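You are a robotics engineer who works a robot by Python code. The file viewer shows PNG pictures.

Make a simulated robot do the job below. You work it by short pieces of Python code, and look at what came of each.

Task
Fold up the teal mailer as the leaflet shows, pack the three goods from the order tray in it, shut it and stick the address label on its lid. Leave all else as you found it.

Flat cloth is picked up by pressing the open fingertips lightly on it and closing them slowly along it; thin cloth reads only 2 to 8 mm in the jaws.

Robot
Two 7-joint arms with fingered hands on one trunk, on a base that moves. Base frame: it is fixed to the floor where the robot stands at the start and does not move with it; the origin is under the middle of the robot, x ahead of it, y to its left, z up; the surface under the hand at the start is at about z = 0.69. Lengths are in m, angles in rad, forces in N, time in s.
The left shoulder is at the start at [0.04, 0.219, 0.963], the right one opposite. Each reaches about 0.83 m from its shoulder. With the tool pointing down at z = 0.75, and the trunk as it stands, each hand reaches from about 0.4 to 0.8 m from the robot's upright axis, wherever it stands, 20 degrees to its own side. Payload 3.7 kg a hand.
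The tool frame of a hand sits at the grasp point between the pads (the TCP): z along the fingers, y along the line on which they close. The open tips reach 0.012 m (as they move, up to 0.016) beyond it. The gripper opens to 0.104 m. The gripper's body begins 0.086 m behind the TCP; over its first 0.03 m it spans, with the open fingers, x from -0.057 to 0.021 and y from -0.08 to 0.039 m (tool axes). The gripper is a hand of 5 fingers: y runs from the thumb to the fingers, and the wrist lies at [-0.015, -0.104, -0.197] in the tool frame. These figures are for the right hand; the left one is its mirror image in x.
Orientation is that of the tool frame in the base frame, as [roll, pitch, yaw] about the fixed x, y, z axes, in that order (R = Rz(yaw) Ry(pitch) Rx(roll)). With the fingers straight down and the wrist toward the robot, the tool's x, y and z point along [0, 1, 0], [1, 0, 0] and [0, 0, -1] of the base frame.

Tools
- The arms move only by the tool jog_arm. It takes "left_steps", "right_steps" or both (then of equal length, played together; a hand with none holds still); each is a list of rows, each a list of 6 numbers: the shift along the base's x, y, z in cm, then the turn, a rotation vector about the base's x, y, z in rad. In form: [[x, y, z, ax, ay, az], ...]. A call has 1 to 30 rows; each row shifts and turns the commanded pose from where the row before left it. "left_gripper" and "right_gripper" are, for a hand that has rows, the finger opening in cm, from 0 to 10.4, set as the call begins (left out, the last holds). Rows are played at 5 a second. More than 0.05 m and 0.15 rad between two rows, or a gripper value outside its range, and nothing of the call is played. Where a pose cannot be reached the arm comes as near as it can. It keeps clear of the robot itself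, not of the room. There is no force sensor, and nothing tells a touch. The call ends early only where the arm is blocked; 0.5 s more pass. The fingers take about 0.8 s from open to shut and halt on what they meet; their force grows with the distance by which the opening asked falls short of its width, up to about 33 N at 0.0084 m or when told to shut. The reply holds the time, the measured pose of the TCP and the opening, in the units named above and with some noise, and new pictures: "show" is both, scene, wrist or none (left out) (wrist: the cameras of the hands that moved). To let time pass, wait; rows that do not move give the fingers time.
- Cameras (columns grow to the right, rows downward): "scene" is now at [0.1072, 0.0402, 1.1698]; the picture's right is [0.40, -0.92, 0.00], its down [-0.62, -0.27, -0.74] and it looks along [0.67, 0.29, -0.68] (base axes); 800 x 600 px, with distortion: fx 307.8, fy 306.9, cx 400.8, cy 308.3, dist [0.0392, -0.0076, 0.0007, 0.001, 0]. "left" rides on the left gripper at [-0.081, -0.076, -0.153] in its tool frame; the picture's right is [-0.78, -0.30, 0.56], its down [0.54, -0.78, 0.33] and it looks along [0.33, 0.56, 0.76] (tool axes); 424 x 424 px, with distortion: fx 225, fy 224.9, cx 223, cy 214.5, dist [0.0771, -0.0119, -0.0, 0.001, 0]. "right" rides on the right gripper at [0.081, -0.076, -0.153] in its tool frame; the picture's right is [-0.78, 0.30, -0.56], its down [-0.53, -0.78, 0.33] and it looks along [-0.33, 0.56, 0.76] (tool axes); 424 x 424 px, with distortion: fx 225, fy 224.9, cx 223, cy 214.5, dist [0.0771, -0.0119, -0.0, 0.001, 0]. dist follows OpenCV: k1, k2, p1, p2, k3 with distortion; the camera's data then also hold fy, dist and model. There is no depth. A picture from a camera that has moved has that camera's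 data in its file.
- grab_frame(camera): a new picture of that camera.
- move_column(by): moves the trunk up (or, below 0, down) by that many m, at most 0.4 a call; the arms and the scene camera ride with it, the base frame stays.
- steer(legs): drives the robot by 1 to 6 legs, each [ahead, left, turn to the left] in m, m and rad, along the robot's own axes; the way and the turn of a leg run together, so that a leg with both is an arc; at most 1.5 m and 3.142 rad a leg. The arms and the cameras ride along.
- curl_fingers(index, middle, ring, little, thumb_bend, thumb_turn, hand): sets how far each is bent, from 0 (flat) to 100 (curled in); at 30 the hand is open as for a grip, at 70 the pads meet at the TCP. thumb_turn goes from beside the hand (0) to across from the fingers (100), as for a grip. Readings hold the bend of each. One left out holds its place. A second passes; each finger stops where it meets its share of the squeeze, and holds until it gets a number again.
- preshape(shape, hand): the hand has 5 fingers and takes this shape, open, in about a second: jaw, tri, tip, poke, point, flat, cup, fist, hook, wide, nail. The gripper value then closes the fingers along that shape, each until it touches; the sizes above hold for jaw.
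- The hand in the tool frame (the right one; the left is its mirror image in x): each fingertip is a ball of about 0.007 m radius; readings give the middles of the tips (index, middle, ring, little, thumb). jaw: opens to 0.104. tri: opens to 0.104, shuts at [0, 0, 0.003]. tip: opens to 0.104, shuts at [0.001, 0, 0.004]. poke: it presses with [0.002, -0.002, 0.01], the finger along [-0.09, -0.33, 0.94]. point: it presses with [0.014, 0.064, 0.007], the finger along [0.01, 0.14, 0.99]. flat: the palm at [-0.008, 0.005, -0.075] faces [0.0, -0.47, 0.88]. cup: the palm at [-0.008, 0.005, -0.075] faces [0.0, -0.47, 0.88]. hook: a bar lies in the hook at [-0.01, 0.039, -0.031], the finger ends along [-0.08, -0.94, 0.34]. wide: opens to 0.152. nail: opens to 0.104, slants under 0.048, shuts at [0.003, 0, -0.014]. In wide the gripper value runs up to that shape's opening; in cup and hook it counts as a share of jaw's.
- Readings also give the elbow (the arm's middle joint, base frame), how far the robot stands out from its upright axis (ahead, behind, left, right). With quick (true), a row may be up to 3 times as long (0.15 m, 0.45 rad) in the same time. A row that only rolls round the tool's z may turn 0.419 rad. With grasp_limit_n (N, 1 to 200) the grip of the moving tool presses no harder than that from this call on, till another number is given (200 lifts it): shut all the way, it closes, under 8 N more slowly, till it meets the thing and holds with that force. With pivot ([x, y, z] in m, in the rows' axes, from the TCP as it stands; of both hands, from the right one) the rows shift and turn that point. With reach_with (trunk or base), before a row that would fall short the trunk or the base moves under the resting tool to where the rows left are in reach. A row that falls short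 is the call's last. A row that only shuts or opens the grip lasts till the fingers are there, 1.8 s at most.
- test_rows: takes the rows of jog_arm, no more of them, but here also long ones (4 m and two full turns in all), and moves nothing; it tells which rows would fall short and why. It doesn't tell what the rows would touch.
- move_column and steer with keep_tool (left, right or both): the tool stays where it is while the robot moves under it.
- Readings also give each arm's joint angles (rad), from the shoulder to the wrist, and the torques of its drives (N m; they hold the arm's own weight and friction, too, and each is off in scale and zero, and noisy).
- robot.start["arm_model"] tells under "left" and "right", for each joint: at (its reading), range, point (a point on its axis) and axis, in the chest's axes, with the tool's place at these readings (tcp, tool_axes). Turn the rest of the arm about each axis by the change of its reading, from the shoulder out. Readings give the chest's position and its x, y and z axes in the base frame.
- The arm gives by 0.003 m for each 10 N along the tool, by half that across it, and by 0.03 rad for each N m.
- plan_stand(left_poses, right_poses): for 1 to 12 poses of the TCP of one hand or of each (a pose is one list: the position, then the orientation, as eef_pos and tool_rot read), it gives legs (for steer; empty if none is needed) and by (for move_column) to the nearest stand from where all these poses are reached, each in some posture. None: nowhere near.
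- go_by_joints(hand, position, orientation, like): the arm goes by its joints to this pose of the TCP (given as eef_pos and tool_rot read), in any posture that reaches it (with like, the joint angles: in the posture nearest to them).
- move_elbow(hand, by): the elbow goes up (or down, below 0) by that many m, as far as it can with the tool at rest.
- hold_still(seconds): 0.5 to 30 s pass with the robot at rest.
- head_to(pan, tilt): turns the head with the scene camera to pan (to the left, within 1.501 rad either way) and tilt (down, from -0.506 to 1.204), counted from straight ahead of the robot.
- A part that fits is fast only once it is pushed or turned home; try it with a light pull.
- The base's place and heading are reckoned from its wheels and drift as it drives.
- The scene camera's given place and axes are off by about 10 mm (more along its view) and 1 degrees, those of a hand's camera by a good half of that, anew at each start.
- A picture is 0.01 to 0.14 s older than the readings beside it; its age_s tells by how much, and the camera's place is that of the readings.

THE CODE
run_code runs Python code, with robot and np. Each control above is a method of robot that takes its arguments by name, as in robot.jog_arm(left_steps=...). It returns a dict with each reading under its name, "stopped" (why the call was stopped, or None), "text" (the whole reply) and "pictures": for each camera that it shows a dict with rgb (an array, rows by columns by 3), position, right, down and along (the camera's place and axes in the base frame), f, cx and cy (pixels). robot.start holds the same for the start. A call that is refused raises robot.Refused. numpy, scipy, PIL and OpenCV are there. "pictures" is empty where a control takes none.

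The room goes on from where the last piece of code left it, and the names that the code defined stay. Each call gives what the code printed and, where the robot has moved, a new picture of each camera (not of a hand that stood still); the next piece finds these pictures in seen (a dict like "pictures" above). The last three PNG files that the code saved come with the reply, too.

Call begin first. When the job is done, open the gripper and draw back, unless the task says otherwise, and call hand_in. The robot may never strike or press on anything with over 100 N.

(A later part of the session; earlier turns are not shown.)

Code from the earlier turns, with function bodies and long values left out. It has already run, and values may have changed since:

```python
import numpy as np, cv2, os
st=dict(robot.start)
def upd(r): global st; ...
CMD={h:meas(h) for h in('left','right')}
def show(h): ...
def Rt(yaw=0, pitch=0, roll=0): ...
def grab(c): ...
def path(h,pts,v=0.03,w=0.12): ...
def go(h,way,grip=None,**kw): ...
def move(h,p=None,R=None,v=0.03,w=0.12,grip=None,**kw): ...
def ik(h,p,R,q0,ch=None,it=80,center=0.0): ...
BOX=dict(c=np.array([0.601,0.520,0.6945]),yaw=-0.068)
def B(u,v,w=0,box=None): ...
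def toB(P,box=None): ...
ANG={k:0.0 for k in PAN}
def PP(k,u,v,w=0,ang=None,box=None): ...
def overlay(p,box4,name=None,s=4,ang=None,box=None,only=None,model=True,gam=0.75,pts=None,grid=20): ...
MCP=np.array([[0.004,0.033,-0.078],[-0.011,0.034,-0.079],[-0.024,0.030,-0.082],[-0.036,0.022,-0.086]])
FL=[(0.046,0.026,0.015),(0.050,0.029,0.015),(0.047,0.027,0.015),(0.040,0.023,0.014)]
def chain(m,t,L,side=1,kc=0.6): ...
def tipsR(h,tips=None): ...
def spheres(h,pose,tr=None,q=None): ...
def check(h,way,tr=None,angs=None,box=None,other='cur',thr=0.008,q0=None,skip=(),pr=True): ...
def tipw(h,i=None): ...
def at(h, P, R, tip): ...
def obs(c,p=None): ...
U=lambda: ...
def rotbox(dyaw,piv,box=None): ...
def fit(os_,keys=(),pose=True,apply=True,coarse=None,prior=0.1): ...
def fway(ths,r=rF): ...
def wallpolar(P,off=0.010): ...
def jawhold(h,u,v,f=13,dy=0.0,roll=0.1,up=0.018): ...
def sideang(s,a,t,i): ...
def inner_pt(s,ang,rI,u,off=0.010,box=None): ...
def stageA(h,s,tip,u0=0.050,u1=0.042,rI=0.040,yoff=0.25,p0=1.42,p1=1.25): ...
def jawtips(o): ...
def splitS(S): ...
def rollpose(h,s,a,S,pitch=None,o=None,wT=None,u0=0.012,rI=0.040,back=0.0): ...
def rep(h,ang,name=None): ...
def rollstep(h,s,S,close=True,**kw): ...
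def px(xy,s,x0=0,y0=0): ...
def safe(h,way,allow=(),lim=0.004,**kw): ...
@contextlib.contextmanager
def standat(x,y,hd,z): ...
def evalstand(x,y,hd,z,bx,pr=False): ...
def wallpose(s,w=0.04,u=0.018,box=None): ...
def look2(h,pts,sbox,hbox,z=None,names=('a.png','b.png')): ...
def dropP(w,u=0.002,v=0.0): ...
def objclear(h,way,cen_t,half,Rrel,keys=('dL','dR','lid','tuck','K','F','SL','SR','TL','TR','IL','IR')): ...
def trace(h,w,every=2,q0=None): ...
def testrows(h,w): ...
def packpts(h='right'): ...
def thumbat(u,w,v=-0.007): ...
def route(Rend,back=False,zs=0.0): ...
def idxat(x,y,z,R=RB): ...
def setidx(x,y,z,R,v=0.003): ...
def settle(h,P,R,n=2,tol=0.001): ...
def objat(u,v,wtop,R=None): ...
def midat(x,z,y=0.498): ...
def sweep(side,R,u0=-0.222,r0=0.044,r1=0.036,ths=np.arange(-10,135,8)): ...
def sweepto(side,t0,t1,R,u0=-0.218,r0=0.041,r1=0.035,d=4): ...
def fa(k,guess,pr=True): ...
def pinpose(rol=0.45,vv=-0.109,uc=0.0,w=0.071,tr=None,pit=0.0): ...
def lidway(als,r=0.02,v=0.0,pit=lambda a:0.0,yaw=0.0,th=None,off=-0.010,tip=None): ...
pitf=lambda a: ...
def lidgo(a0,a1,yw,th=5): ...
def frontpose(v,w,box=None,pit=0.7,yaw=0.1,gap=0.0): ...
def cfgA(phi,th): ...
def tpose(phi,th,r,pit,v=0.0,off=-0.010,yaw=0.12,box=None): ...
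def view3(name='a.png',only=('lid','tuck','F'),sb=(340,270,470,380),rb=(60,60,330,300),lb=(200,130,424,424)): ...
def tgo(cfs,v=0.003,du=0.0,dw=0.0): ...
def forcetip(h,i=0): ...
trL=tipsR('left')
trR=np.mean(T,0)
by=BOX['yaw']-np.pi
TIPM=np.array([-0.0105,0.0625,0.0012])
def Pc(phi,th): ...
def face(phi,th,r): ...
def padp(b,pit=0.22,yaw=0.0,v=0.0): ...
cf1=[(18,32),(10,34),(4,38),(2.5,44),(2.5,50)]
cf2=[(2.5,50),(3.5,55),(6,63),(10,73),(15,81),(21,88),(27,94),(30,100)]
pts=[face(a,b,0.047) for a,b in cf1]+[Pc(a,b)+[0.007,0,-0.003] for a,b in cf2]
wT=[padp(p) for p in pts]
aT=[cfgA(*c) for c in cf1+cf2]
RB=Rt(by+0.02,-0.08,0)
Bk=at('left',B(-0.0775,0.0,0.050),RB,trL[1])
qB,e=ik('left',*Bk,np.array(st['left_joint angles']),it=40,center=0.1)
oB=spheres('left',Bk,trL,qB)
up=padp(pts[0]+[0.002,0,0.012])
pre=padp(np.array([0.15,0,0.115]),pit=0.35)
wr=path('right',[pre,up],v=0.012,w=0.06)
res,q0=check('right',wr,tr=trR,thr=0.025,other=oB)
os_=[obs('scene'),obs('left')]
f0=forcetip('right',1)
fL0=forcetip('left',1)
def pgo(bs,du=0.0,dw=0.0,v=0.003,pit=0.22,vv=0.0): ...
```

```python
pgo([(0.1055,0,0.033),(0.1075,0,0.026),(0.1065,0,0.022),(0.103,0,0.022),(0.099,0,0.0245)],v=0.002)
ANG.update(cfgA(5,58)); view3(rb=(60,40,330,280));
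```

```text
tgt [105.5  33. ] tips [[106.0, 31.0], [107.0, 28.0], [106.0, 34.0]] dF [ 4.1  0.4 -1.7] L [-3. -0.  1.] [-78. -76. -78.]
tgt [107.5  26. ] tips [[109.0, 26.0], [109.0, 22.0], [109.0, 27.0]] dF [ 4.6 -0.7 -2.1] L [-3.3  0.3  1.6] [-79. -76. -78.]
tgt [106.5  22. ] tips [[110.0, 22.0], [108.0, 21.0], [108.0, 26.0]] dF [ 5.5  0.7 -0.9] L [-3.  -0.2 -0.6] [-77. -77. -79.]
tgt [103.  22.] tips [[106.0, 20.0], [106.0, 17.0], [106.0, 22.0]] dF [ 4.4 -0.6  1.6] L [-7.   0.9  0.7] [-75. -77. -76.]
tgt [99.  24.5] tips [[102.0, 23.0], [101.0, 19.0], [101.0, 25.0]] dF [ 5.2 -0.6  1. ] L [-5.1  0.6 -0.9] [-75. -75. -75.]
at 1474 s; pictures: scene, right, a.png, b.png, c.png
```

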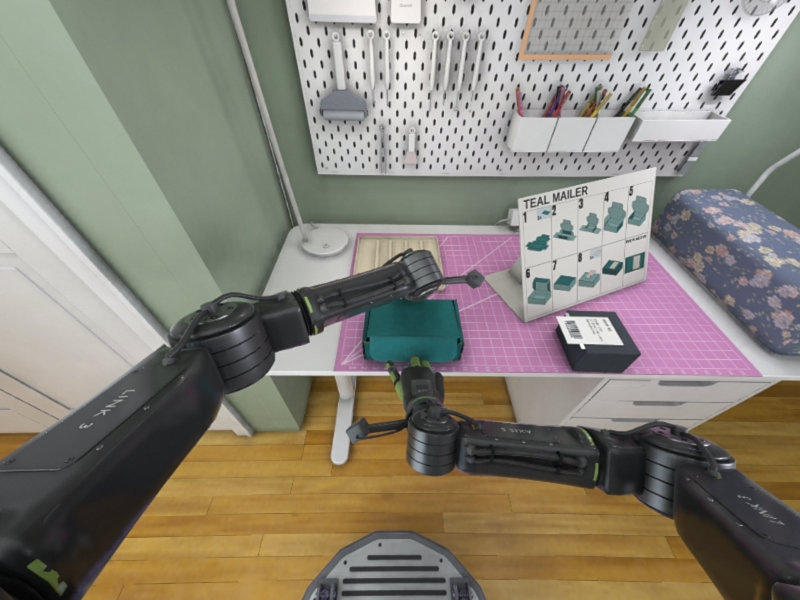

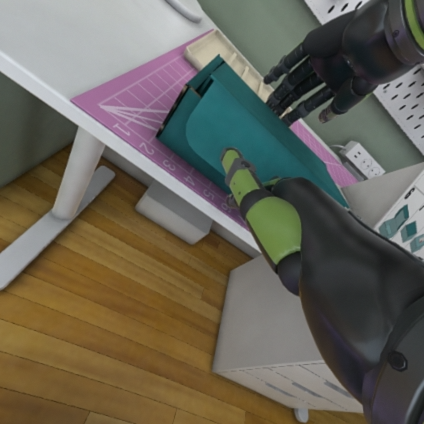

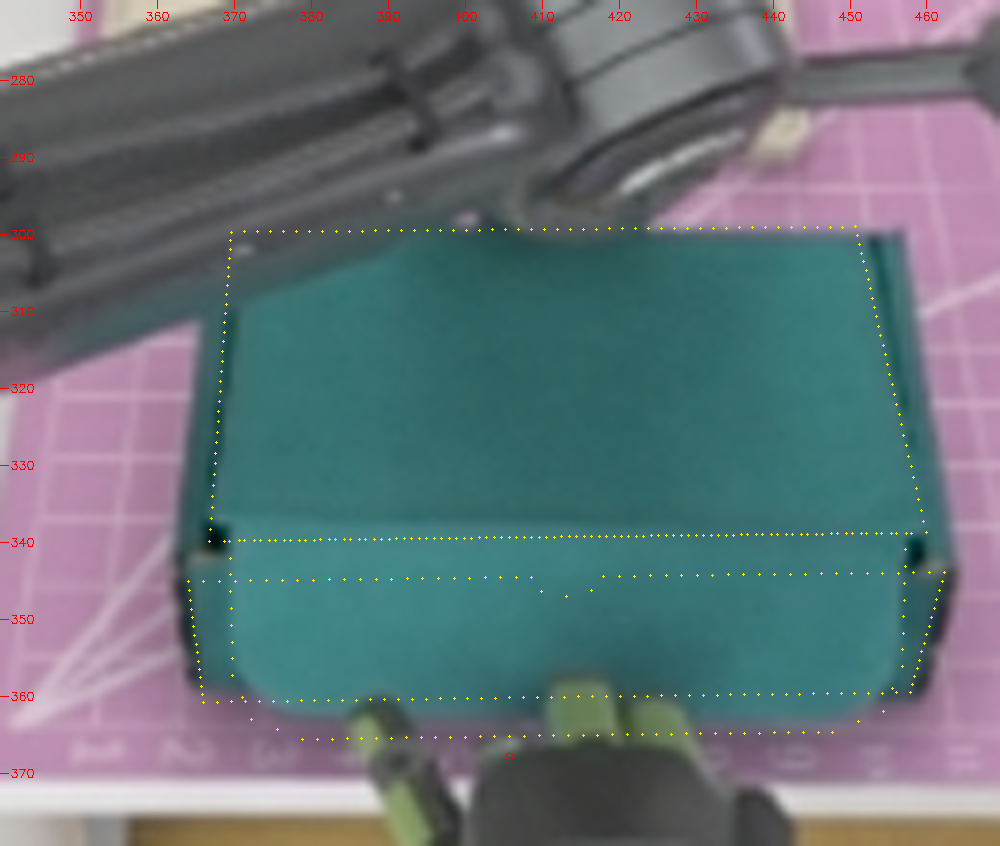

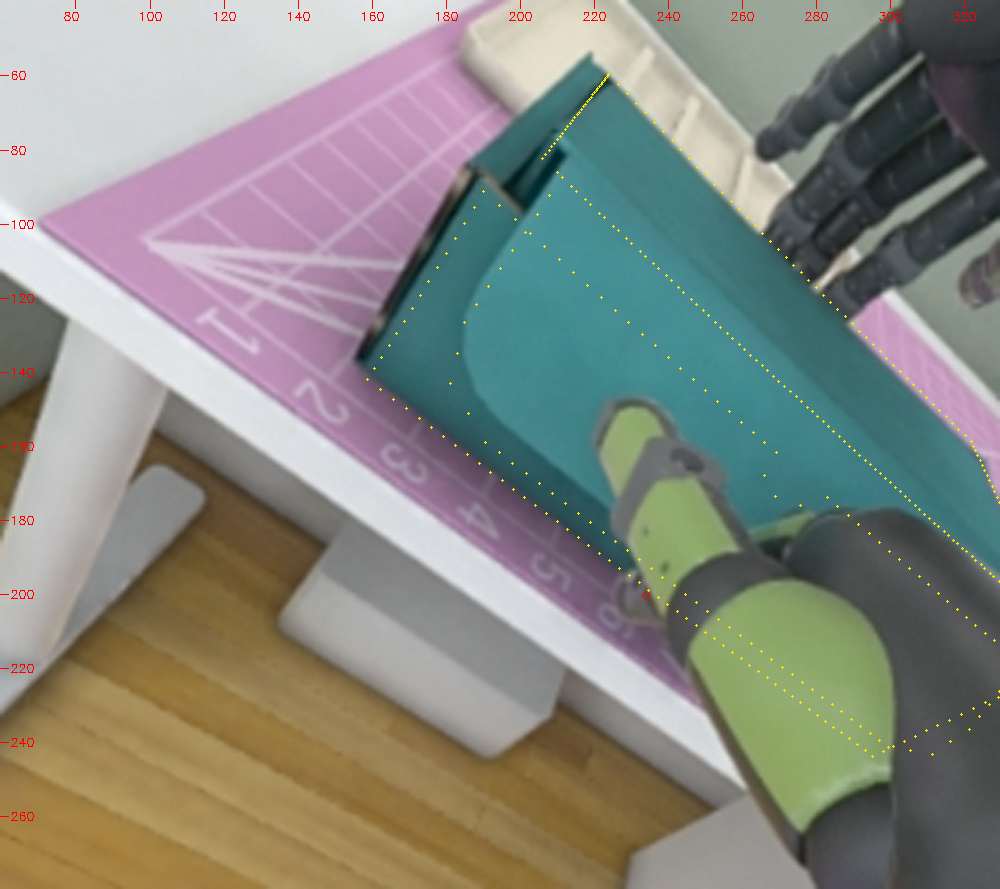

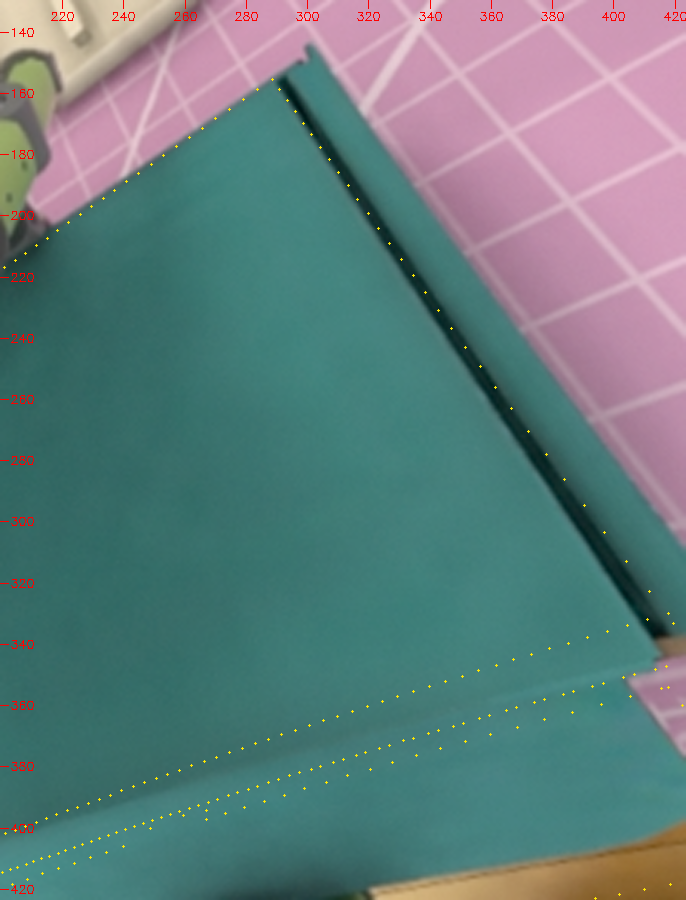

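```python
BOX.update(rotbox(-0.02,B(0.06,0)))
pgo([(0.0965,0,0.027),(0.0935,0,0.031),(0.0905,0,0.036),(0.088,0,0.042)],v=0.002,vv=0.002)
ANG.update(cfgA(18,85))
os_=[obs('scene'),obs('left')]
view3(rb=(60,20,330,260));
```

```text
tgt [96.5 27. ] tips [[94.0, 28.0], [98.0, 22.0], [97.0, 29.0]] dF [ 5.6 -0.2  0.1] L [-5.3  0.6  1.6] [-80. -78. -79.]
tgt [93.5 31. ] tips [[100.0, 27.0], [94.0, 31.0], [89.0, 36.0]] dF [ 6.4  0.5 -0.6] L [-5.2  0.6  0.8] [-83. -79. -79.]
tgt [90.5 36. ] tips [[96.0, 32.0], [98.0, 31.0], [95.0, 34.0]] dF [ 7.   0.3 -0.6] L [-4.6  0.4 -1.3] [-74. -79. -78.]
tgt [88. 42.] tips [[86.0, 44.0], [84.0, 42.0], [90.0, 41.0]] dF [ 7.1 -0.7 -0.1] L [-5.1  0.7 -0.7] [-78. -78. -77.]
at 1481 s; pictures: scene, right, left, a.png, b.png, c.png
```

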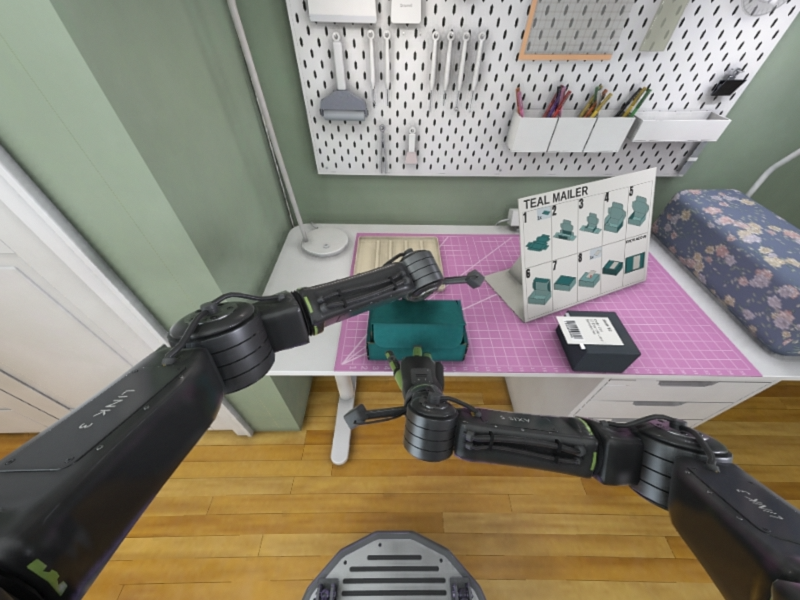

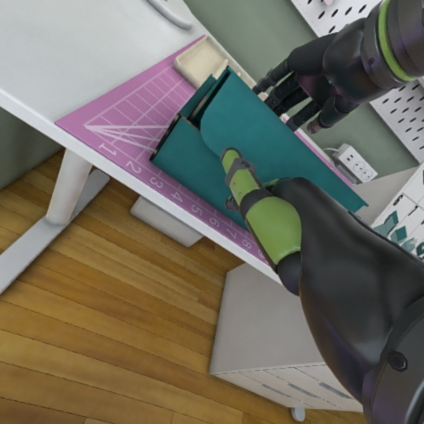

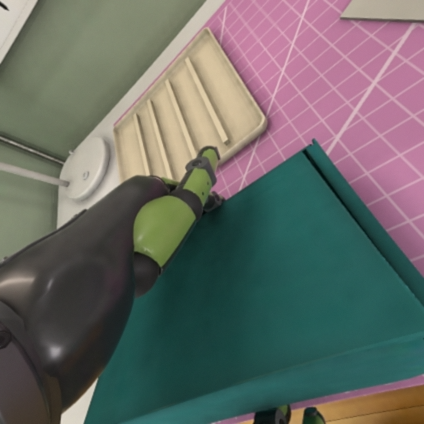

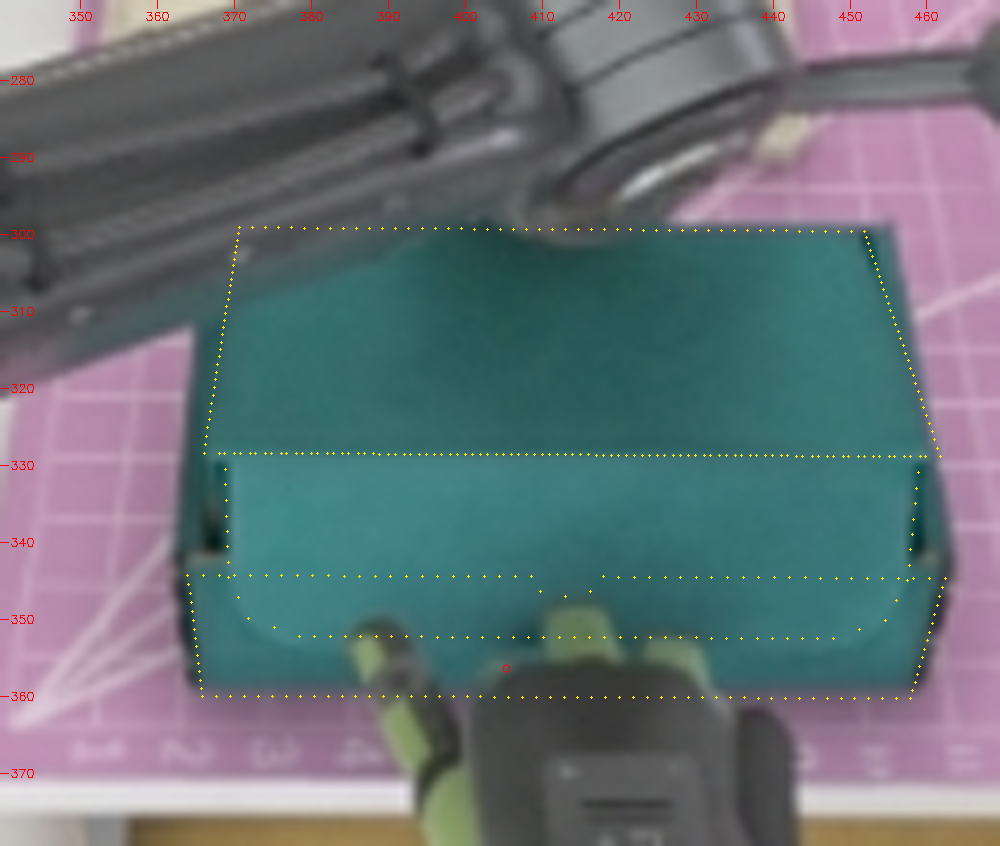

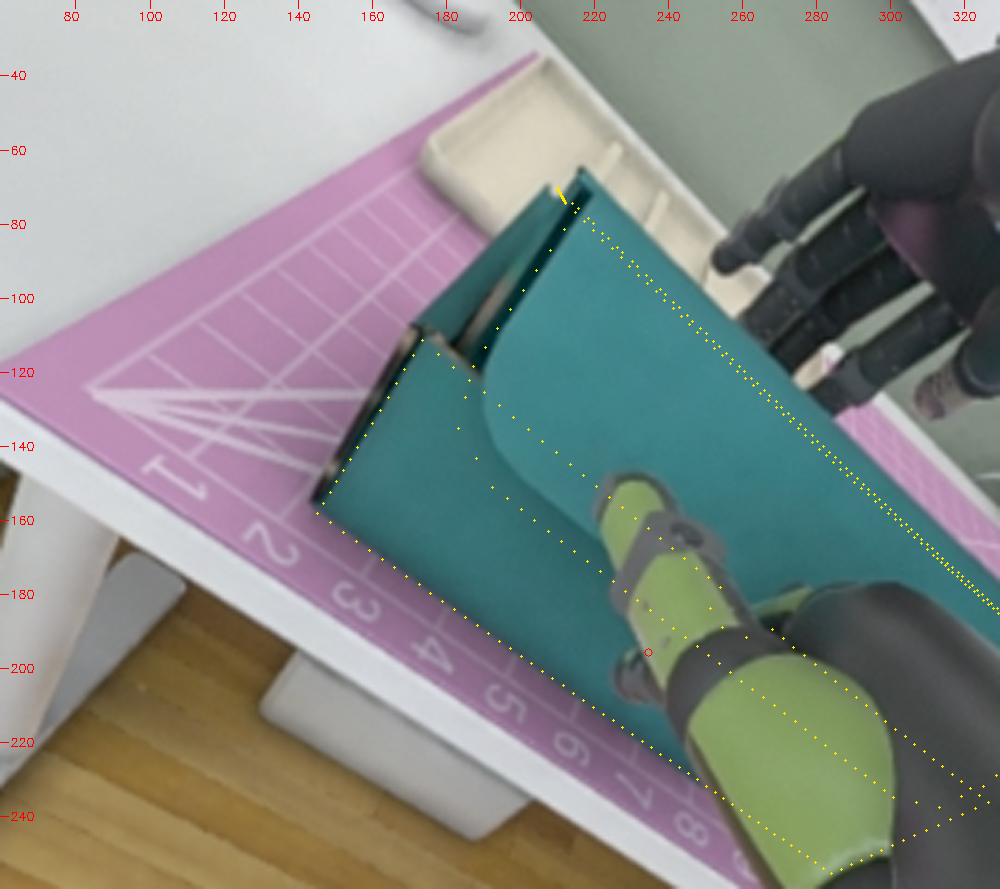

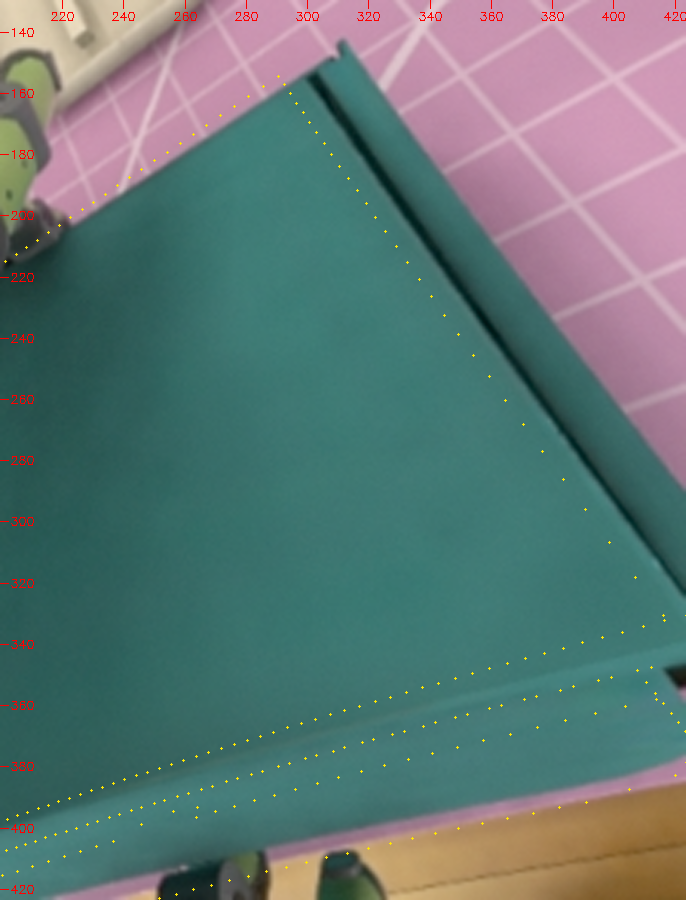

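```python
ws=[padp(np.array(b),0.22,v=0.004) for b in [(0.086,0,0.050),(0.083,0,0.058),(0.080,0,0.063)]]
go('right',path('right',ws,v=0.003),pr=False)
ps,pr_,pl=grab('scene'),grab('right'),grab('left')
print(np.round(toB(tipw('right'))[:3][:,[0,2]]*1000).tolist(),'dF',np.round(forcetip('right',1)-f0,1))
ws=[padp(np.array(b),0.22,v=0.004) for b in [(0.095,0,0.058),(0.112,0,0.058),(0.135,0,0.062)]]
go('right',path('right',ws,v=0.004),pr=False)
ANG.update(cfgA(27,96))
overlay(pr_,(100,20,330,230),'a.png',s=4,only=['lid','tuck','F']);
move('left',CMD['left'][0]-U()*0.008,v=0.004,pr=False)
ANG.update(cfgA(20,63))
os_=[obs('scene'),obs('left'),obs('right')]
fit(os_,[],coarse=True); fit(os_,['lid','tuck'])
overlay(os_[0]['p'],(345,270,485,380),'b.png',s=7,only=['lid','tuck','F'],grid=10)
overlay(os_[2]['p'],(100,40,340,250),'c.png',s=4,only=['lid','tuck','F']);
```

```text
[[86.0, 62.0], [76.0, 65.0], [86.0, 63.0]] dF [ 4.6  0.4 -0.8]
fit 12892->8637 c [0.6122 0.4616 0.695 ] yaw 3.061 {}
fit 8587->3310 c [0.6078 0.4613 0.695 ] yaw 3.103 {'lid': 58.2, 'tuck': 64.2}
at 1488 s; pictures: scene, right, left, a.png, b.png, c.png
```

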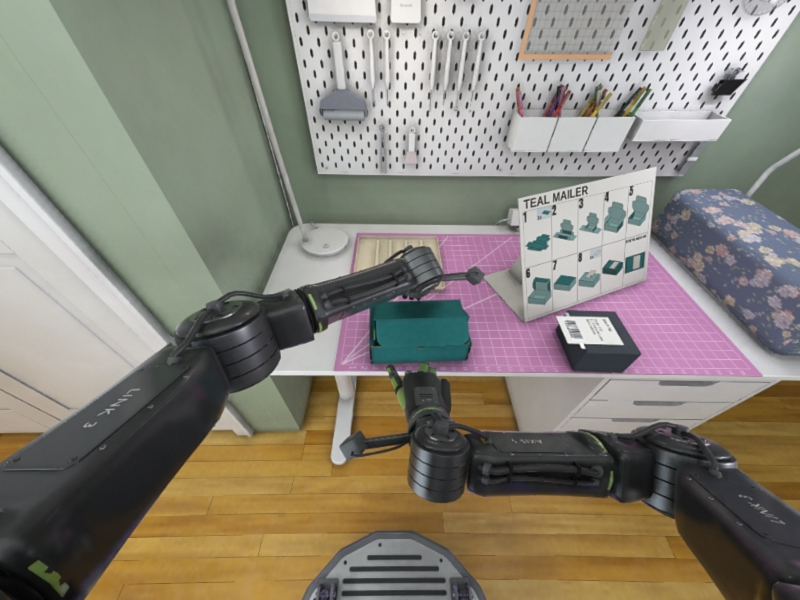

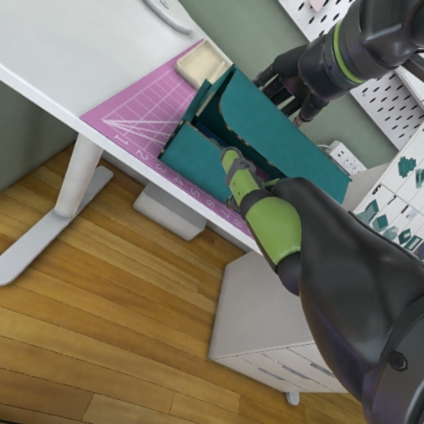

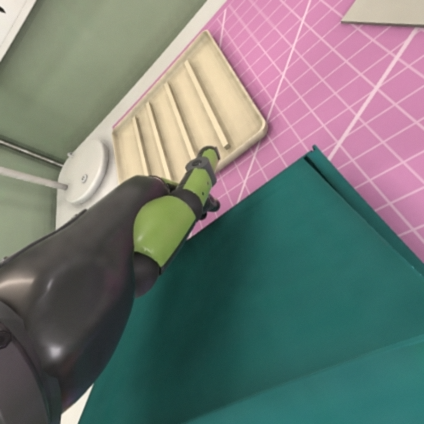

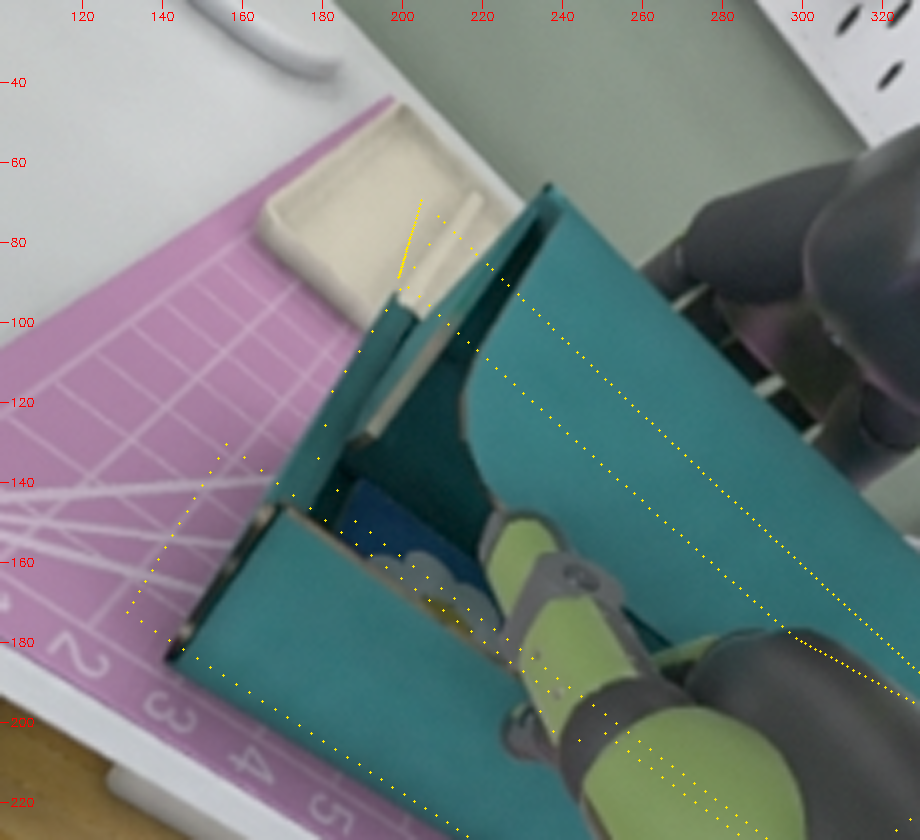

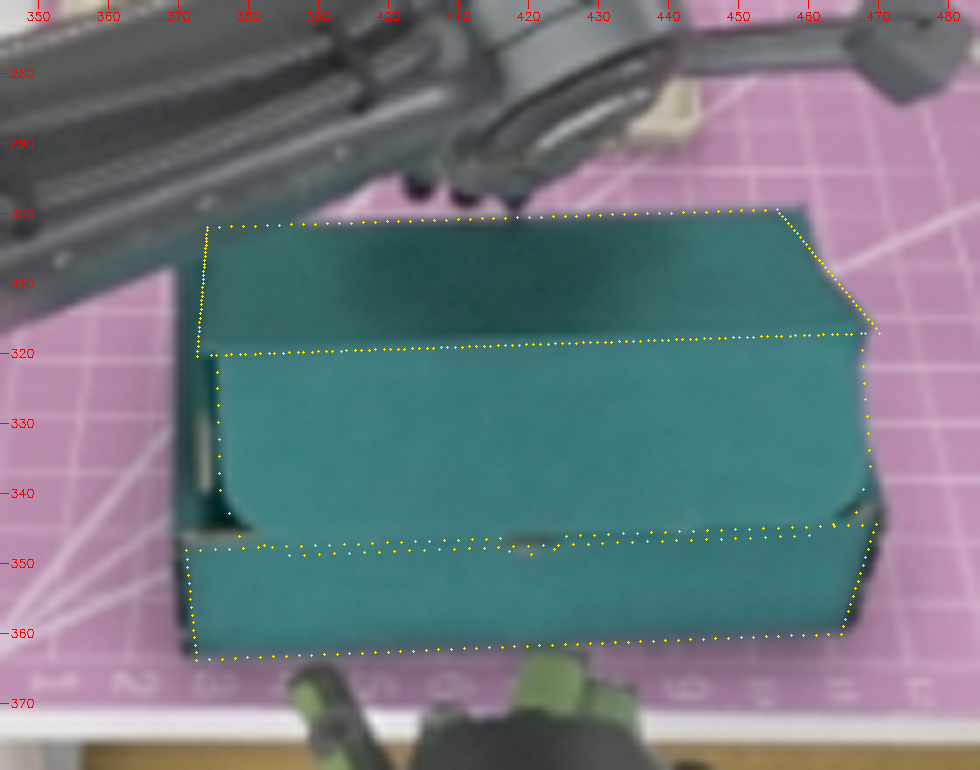

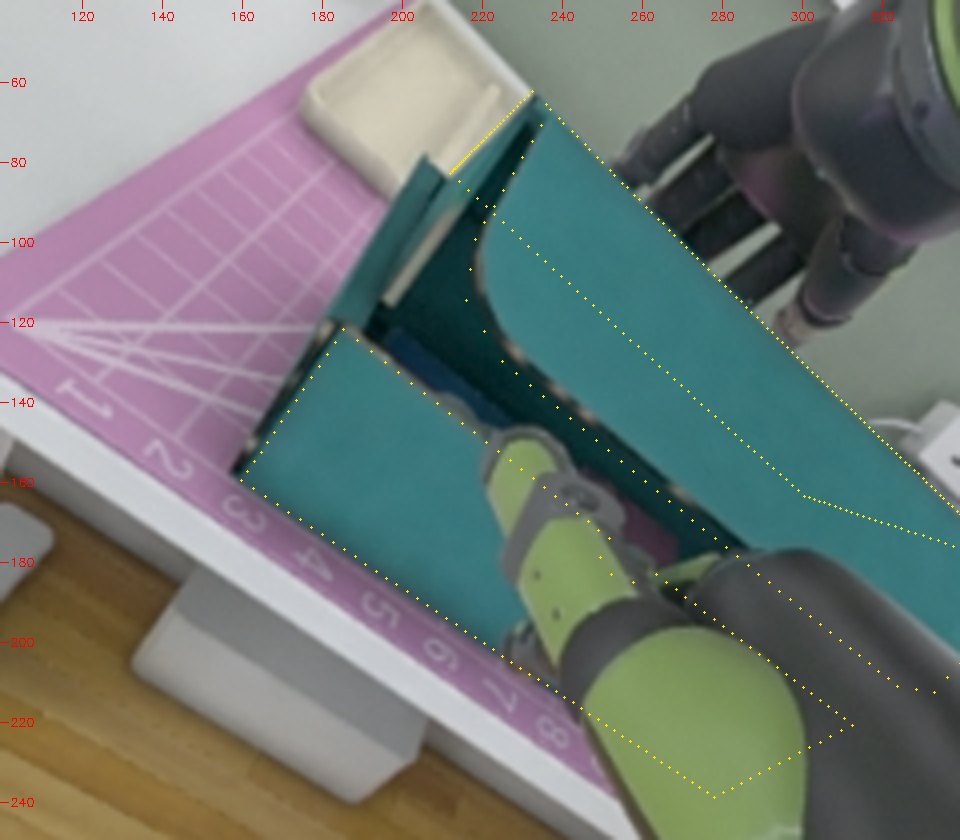

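```python
ANG['tuck']=59; ANG['F']=91.5
Lback=CMD['left']
move('left',CMD['left'][0]+[0,0,0.13]-U()*0.005,v=0.015,pr=False)
print({k:st[k] for k in st if k.startswith('left') and ('bend' in k or 'finger' in k or 'curl' in k)})
TH={}
for bend in (0,25):
    for turn in (0,20,35,50,65,80):
        upd(robot.curl_fingers(thumb_bend=bend,thumb_turn=turn,hand='left'))
        t=tipsR('left')[4]; TH[(bend,turn)]=t
        tl=t*[-1,1,1]; print(bend,turn,t.round(4),'box',np.round(toB(Bk[0]+Bk[1]@tl)*1000))
    upd(robot.curl_fingers(thumb_turn=0,hand='left'))
upd(robot.curl_fingers(thumb_bend=0,thumb_turn=0,hand='left')); print(tipsR('left').round(4).tolist())
```

```text
{'left_bend': [30.0, 30.0, 30.0, 11.0, 34.0, 18.0], 'left_fingertips': [[-0.0061, 0.0582, 0.0029], [0.0107, 0.0594, 0.0022], [0.0276, 0.0595, 0.0002], [0.0516, 0.0692, -0.0273], [-0.0395, 0.0565, -0.0482]]}
0 0 [ 0.1082 -0.0288 -0.0803] box [  1. 107. 141.]
0 20 [ 0.0996 -0.054  -0.0612] box [ 28.  98. 124.]
0 35 [ 0.0876 -0.0663 -0.0473] box [ 41.  86. 111.]
0 50 [ 0.0707 -0.074  -0.0317] box [49. 69. 96.]
0 65 [ 0.0543 -0.0747 -0.0176] box [51. 52. 82.]
0 80 [ 0.0319 -0.0791 -0.0108] box [55. 30. 75.]
25 0 [ 0.1083 -0.0352 -0.0779] box [  8. 107. 139.]
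25 20 [ 0.1005 -0.0454 -0.0562] box [ 19.  99. 118.]
25 35 [ 0.0875 -0.0533 -0.0374] box [ 29.  86. 100.]
25 50 [ 0.072  -0.0583 -0.0231] box [34. 70. 86.]
25 65 [ 0.0524 -0.0643 -0.0109] box [41. 50. 74.]
25 80 [ 0.0312 -0.0657 -0.0034] box [42. 29. 67.]
[[0.0061, 0.0582, 0.0029], [-0.0107, 0.0594, 0.0022], [-0.0276, 0.0595, 0.0002], [-0.0516, 0.0694, -0.0282], [0.1052, -0.0476, -0.0848]]
at 1506 s; pictures: scene, left
```

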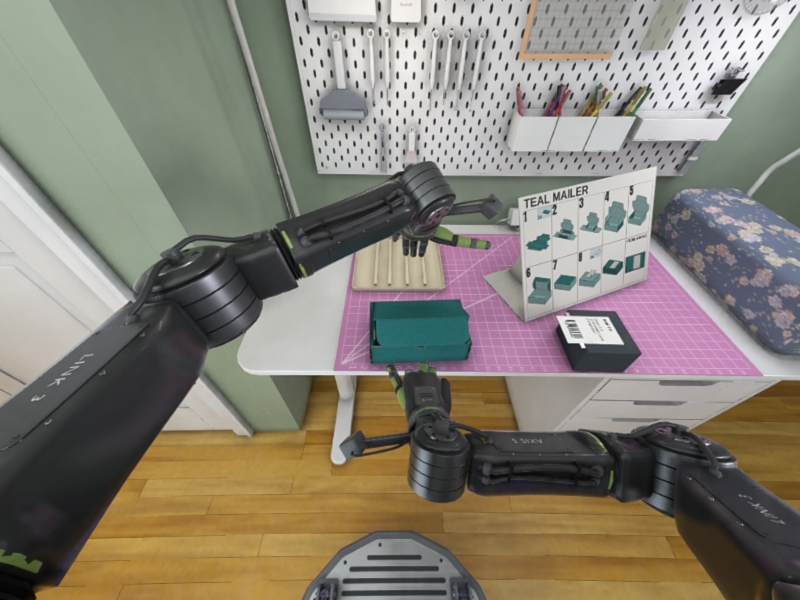

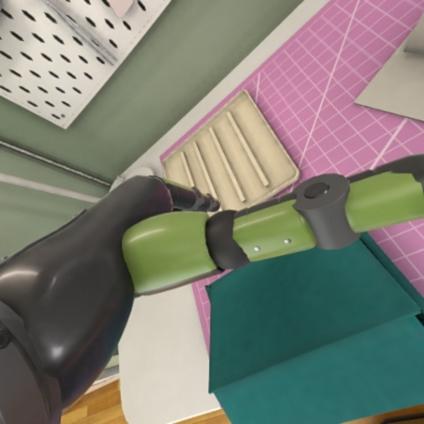

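```python
upd(robot.curl_fingers(thumb_bend=25,thumb_turn=8,hand='left'))
os_=[obs('scene'),obs('right')]
fit(os_,['lid'])
by=BOX['yaw']-np.pi; trL=tipsR('left'); VV=-0.013
RB=Rt(by+0.02,-0.08,0); Bk=at('left',B(-0.0775,VV,0.050),RB,trL[1])
wl=path('left',[(Bk[0]-U()*0.008+[0,0,0.06],RB),(Bk[0]-U()*0.006,RB)],v=0.01)
go('left',safe('left',wl,thr=0.02,lim=0.002),pr=False)
print('left',np.round(toB(tipw('left'))*1000).tolist())
wr=path('right',[padp(np.array([0.135,0,0.100]),0.15,v=VV),padp(np.array([0.115,0,0.098]),0.15,v=VV)],v=0.008)
go('right',safe('right',wr,thr=0.02,lim=0.002),pr=False)
print('right',np.round(toB(tipw('right'))*1000).tolist())
os_=[obs('scene'),obs('left'),obs('right')]
fit(os_,['lid'])
print('left',np.round(toB(tipw('left'))*1000).tolist()); print(np.round(Pc(180-ANG['K']-ANG['lid'],ANG['tuck'])*1000))
overlay(os_[1]['p'],(150,120,424,424),'a.png',s=3,only=['lid','tuck','F','SL'],pts=tipw('left'))
overlay(os_[2]['p'],(100,40,340,280),'b.png',s=4,only=['lid','tuck','F'],pts=tipw('right')[:3]);
```

```text
fit 3403->3389 c [0.6074 0.4608 0.695 ] yaw 3.106 {'lid': 58.1}
left n 15 margin 0.40 ikerr 0.0000 {'idxT~K': (9, 14), 'ringT~K': (10, 14), 'midT~K': (10, 14), 'idxT~lid': (10, 12), 'ring~lid': (10, 14), 'ring~K': (10, 14), 'ringT~lid': (10, 14), 'idx~K': (11, 14), 'idx~lid': (11, 14), 'midT~lid': (11, 12), 'thbT~lid': (16, 14), 'thbT~dL': (16, 14), 'mid~K': (17, 14), 'mid~lid': (17, 14), 'thb~lid': (19, 14)}
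left [[-83.0, 5.0, 50.0], [-84.0, -12.0, 50.0], [-84.0, -29.0, 52.0], [-95.0, -54.0, 80.0], [6.0, 106.0, 132.0]]
right n 9 margin 0.23 ikerr 0.0000 {'midT~tuck': (-1, 8), 'mid~tuck': (8, 8), 'idxT~tuck': (9, 8), 'ringT~tuck': (10, 8), 'idx~tuck': (14, 8), 'ring~tuck': (19, 8)}
Traceback (most recent call last):
  File "code227", line 10, in <module>
    go('right',safe('right',wr,thr=0.02,lim=0.002),pr=False)
               ~~~~^^^^^^^^^^^^^^^^^^^^^^^^^^^^^^^
  File "code132", line 23, in safe
    if bad: raise Short('collision predicted %s'%bad)
            ^^^^^^^^^^^^^^^^^^^^^^^^^^^^^^^^^^^^^^^^^
Short: collision predicted {'midT~tuck': -1}
at 1510 s; pictures: scene, left
```

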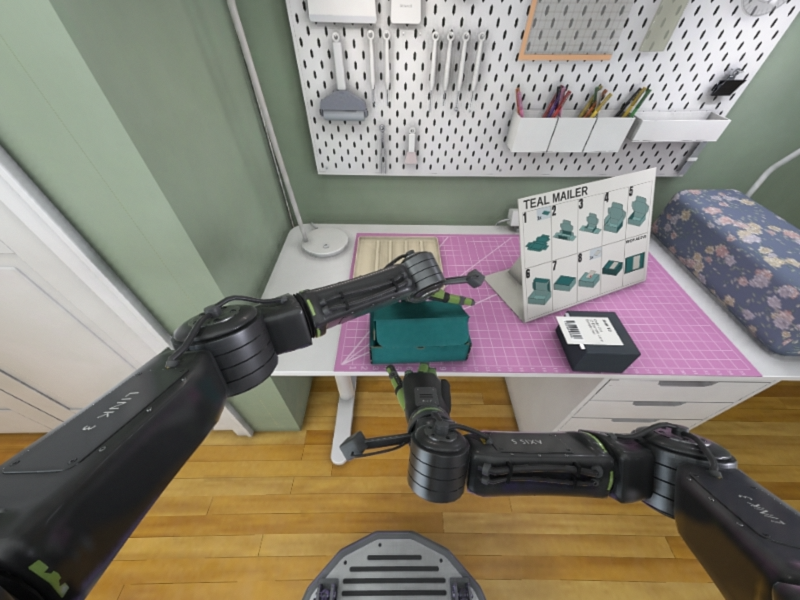

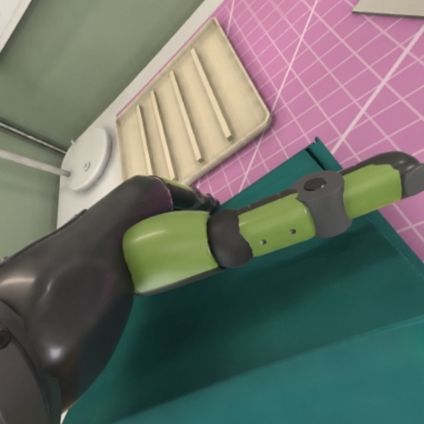

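```python
print(tipsR('right').round(4).tolist(), st['right_bend'])
move('right',CMD['right'][0]+U()*0.008,pr=False)
upd(robot.curl_fingers(index=26,middle=30,ring=27,little=45,hand='right')); upd(robot.hold_still(seconds=0.6))
print(tipsR('right').round(4).tolist(), st['right_bend'])
upd(robot.curl_fingers(thumb_turn=15,hand='left'))
wr=path('right',[padp(np.array([0.135,0,0.098]),0.15,v=VV),padp(np.array([0.118,0,0.096]),0.15,v=VV)],v=0.008)
go('right',safe('right',wr,thr=0.02,lim=0.001),pr=False)
print('right',np.round(toB(tipw('right'))*1000).tolist())
os_=[obs('scene'),obs('left'),obs('right')]
fit(os_,['lid'])
print('left',np.round(toB(tipw('left'))*1000).tolist()); print(np.round(Pc(180-ANG['K']-ANG['lid'],ANG['tuck'])*1000))
overlay(os_[1]['p'],(150,120,424,424),'a.png',s=3,only=['lid','tuck','F','SL'],pts=tipw('left'))
overlay(os_[2]['p'],(100,40,340,280),'b.png',s=4,only=['lid','tuck','F'],pts=tipw('right')[:3]);
```

```text
[[0.0057, 0.0629, 0.0008], [-0.0278, 0.0727, 0.0015], [-0.0354, 0.0615, 0.001], [-0.0482, 0.0411, -0.0115], [0.0413, 0.0555, -0.0467]] [27.0, 20.0, 28.0, 45.0, 33.0, 14.0]
[[0.0057, 0.0629, 0.0008], [-0.0112, 0.0586, 0.0049], [-0.0275, 0.0644, -0.0008], [-0.0483, 0.0403, -0.0121], [0.0413, 0.0555, -0.0467]] [26.0, 30.0, 27.0, 45.0, 33.0, 14.0]
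right n 9 margin 0.23 ikerr 0.0000 {'ringT~tuck': (11, 8), 'idxT~tuck': (12, 8), 'mid~tuck': (13, 8), 'midT~tuck': (13, 8), 'idx~tuck': (15, 8), 'ring~tuck': (18, 8)}
right [[120.0, -29.0, 96.0], [123.0, -13.0, 91.0], [118.0, 4.0, 98.0], [144.0, 24.0, 105.0], [134.0, -65.0, 141.0]]
fit 3393->3225 c [0.6084 0.4617 0.695 ] yaw 3.097 {'lid': 58.1}
left [[-82.0, 5.0, 50.0], [-83.0, -12.0, 51.0], [-83.0, -29.0, 53.0], [-94.0, -54.0, 80.0], [10.0, 104.0, 124.0]]
[ 98.  -0. 104.]
at 1515 s; pictures: scene, right, left, a.png, b.png
```

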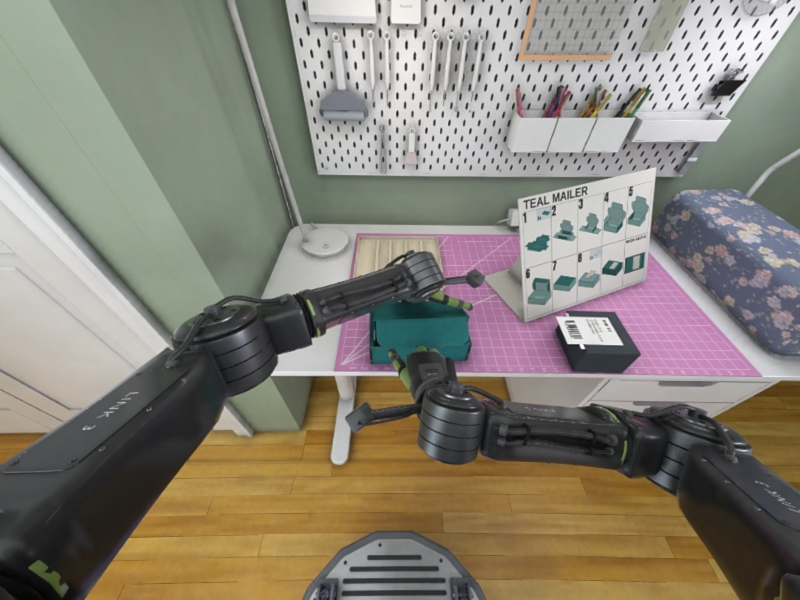

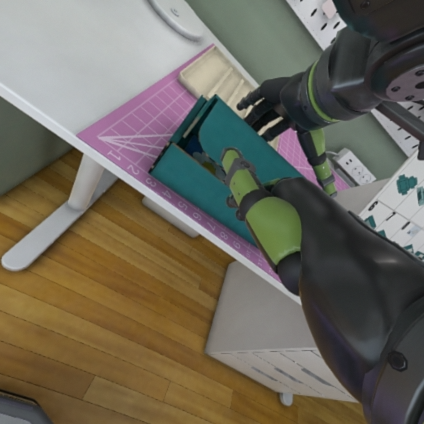

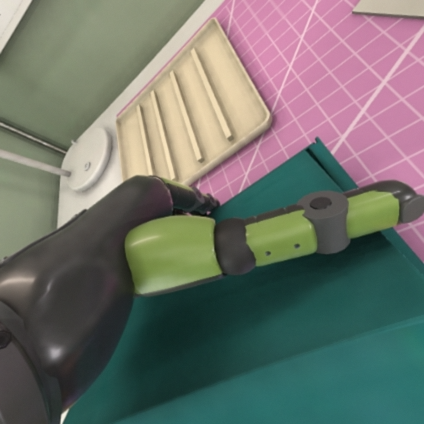

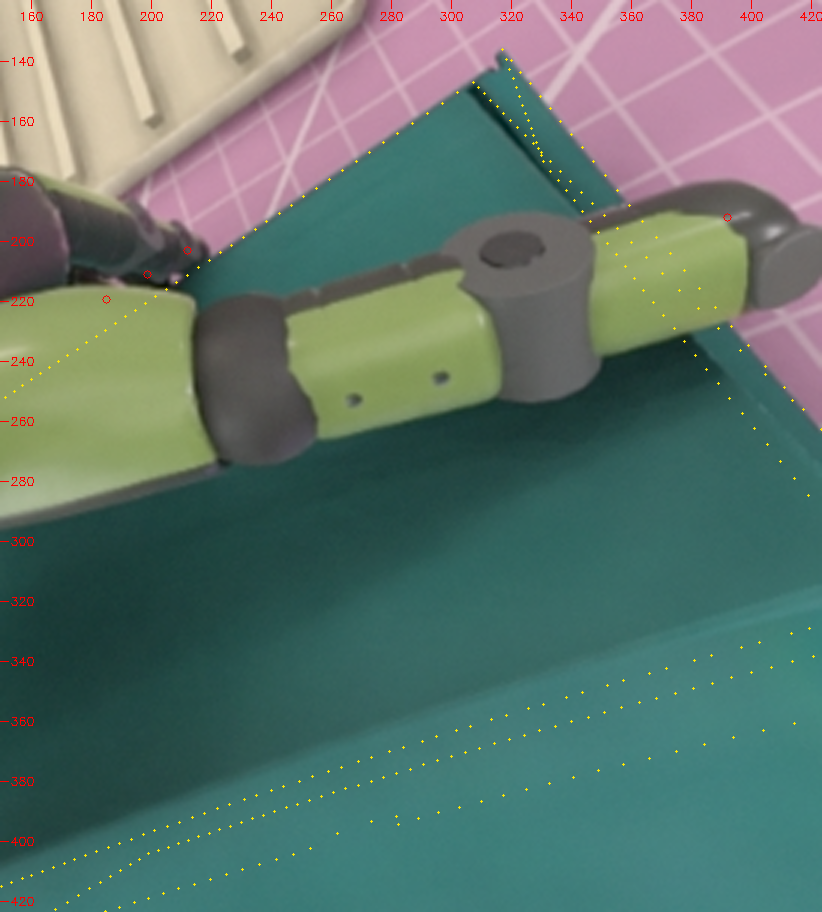

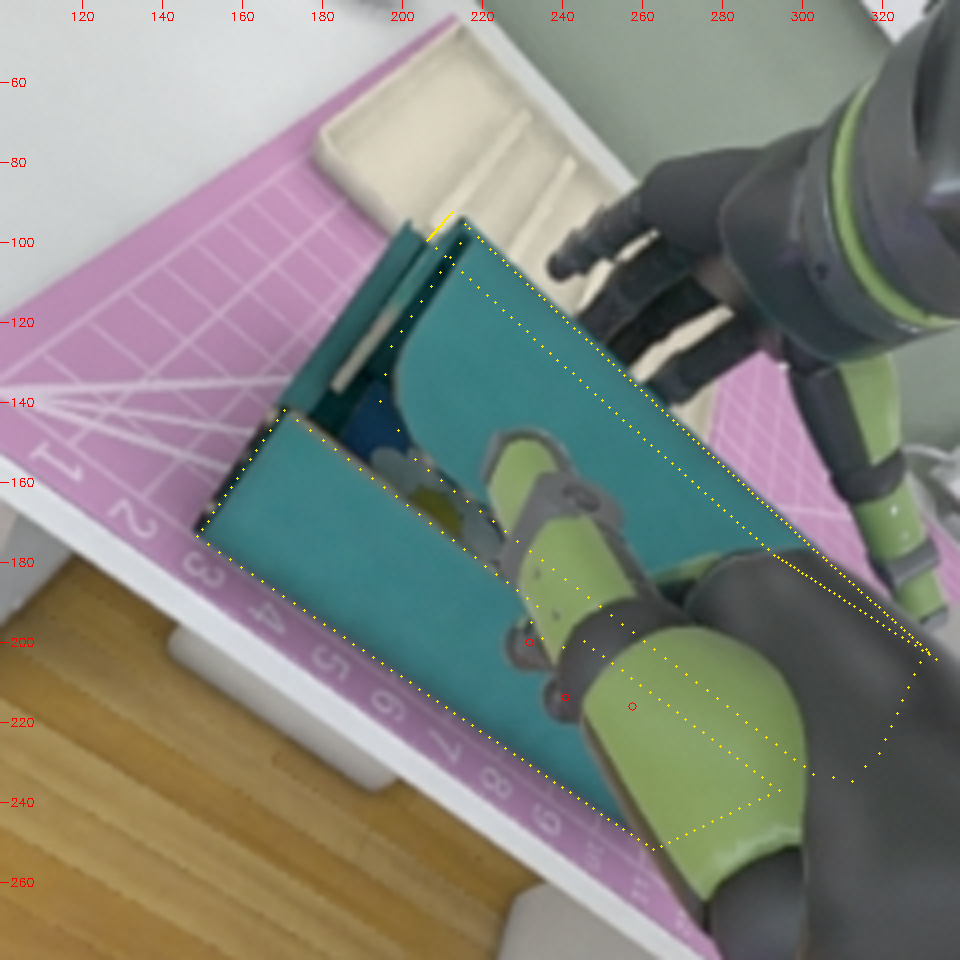

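```python
go('left',path('left',[(CMD['left'][0]+U()*0.006,RB)],v=0.003),pr=False)
f0=forcetip('right',1); fL0=forcetip('left',1)
ws=[padp(np.array([u,0,w]),0.15,v=VV) for u,w in [(0.105,0.094),(0.097,0.086),(0.090,0.079),(0.083,0.073),(0.077,0.072),(0.072,0.076),(0.066,0.078)]]
go('right',path('right',ws,v=0.003),pr=False)
ps,pr_,pl=grab('scene'),grab('right'),grab('left')
print(np.round(toB(tipw('right'))[:3]*1000).tolist(),'dF',np.round(forcetip('right',1)-f0,1),'L',np.round(forcetip('left',1)-fL0,1),np.round(toB(tipw('left'))*1000).tolist())
ANG.update(cfgA(33,102))
overlay(pl,(150,120,424,424),'a.png',s=3,only=['lid','tuck','F','SL'])
overlay(pr_,(100,30,320,250),'b.png',s=4.5,only=['lid','tuck','F'],pts=tipw('right')[:3])
overlay(ps,(345,280,485,380),'c.png',s=7,only=['lid','tuck','F'],grid=10);
```

```text
[[70.0, -29.0, 75.0], [71.0, -12.0, 74.0], [66.0, 4.0, 81.0]] dF [ 3.3 -1.6  3.2] L [-3.4  0.8 -0.6] [[-78.0, 8.0, 53.0], [-76.0, -12.0, 52.0], [-77.0, -29.0, 55.0], [-88.0, -53.0, 83.0], [13.0, 106.0, 128.0]]
at 1522 s; pictures: scene, right, left, a.png, b.png, c.png
```

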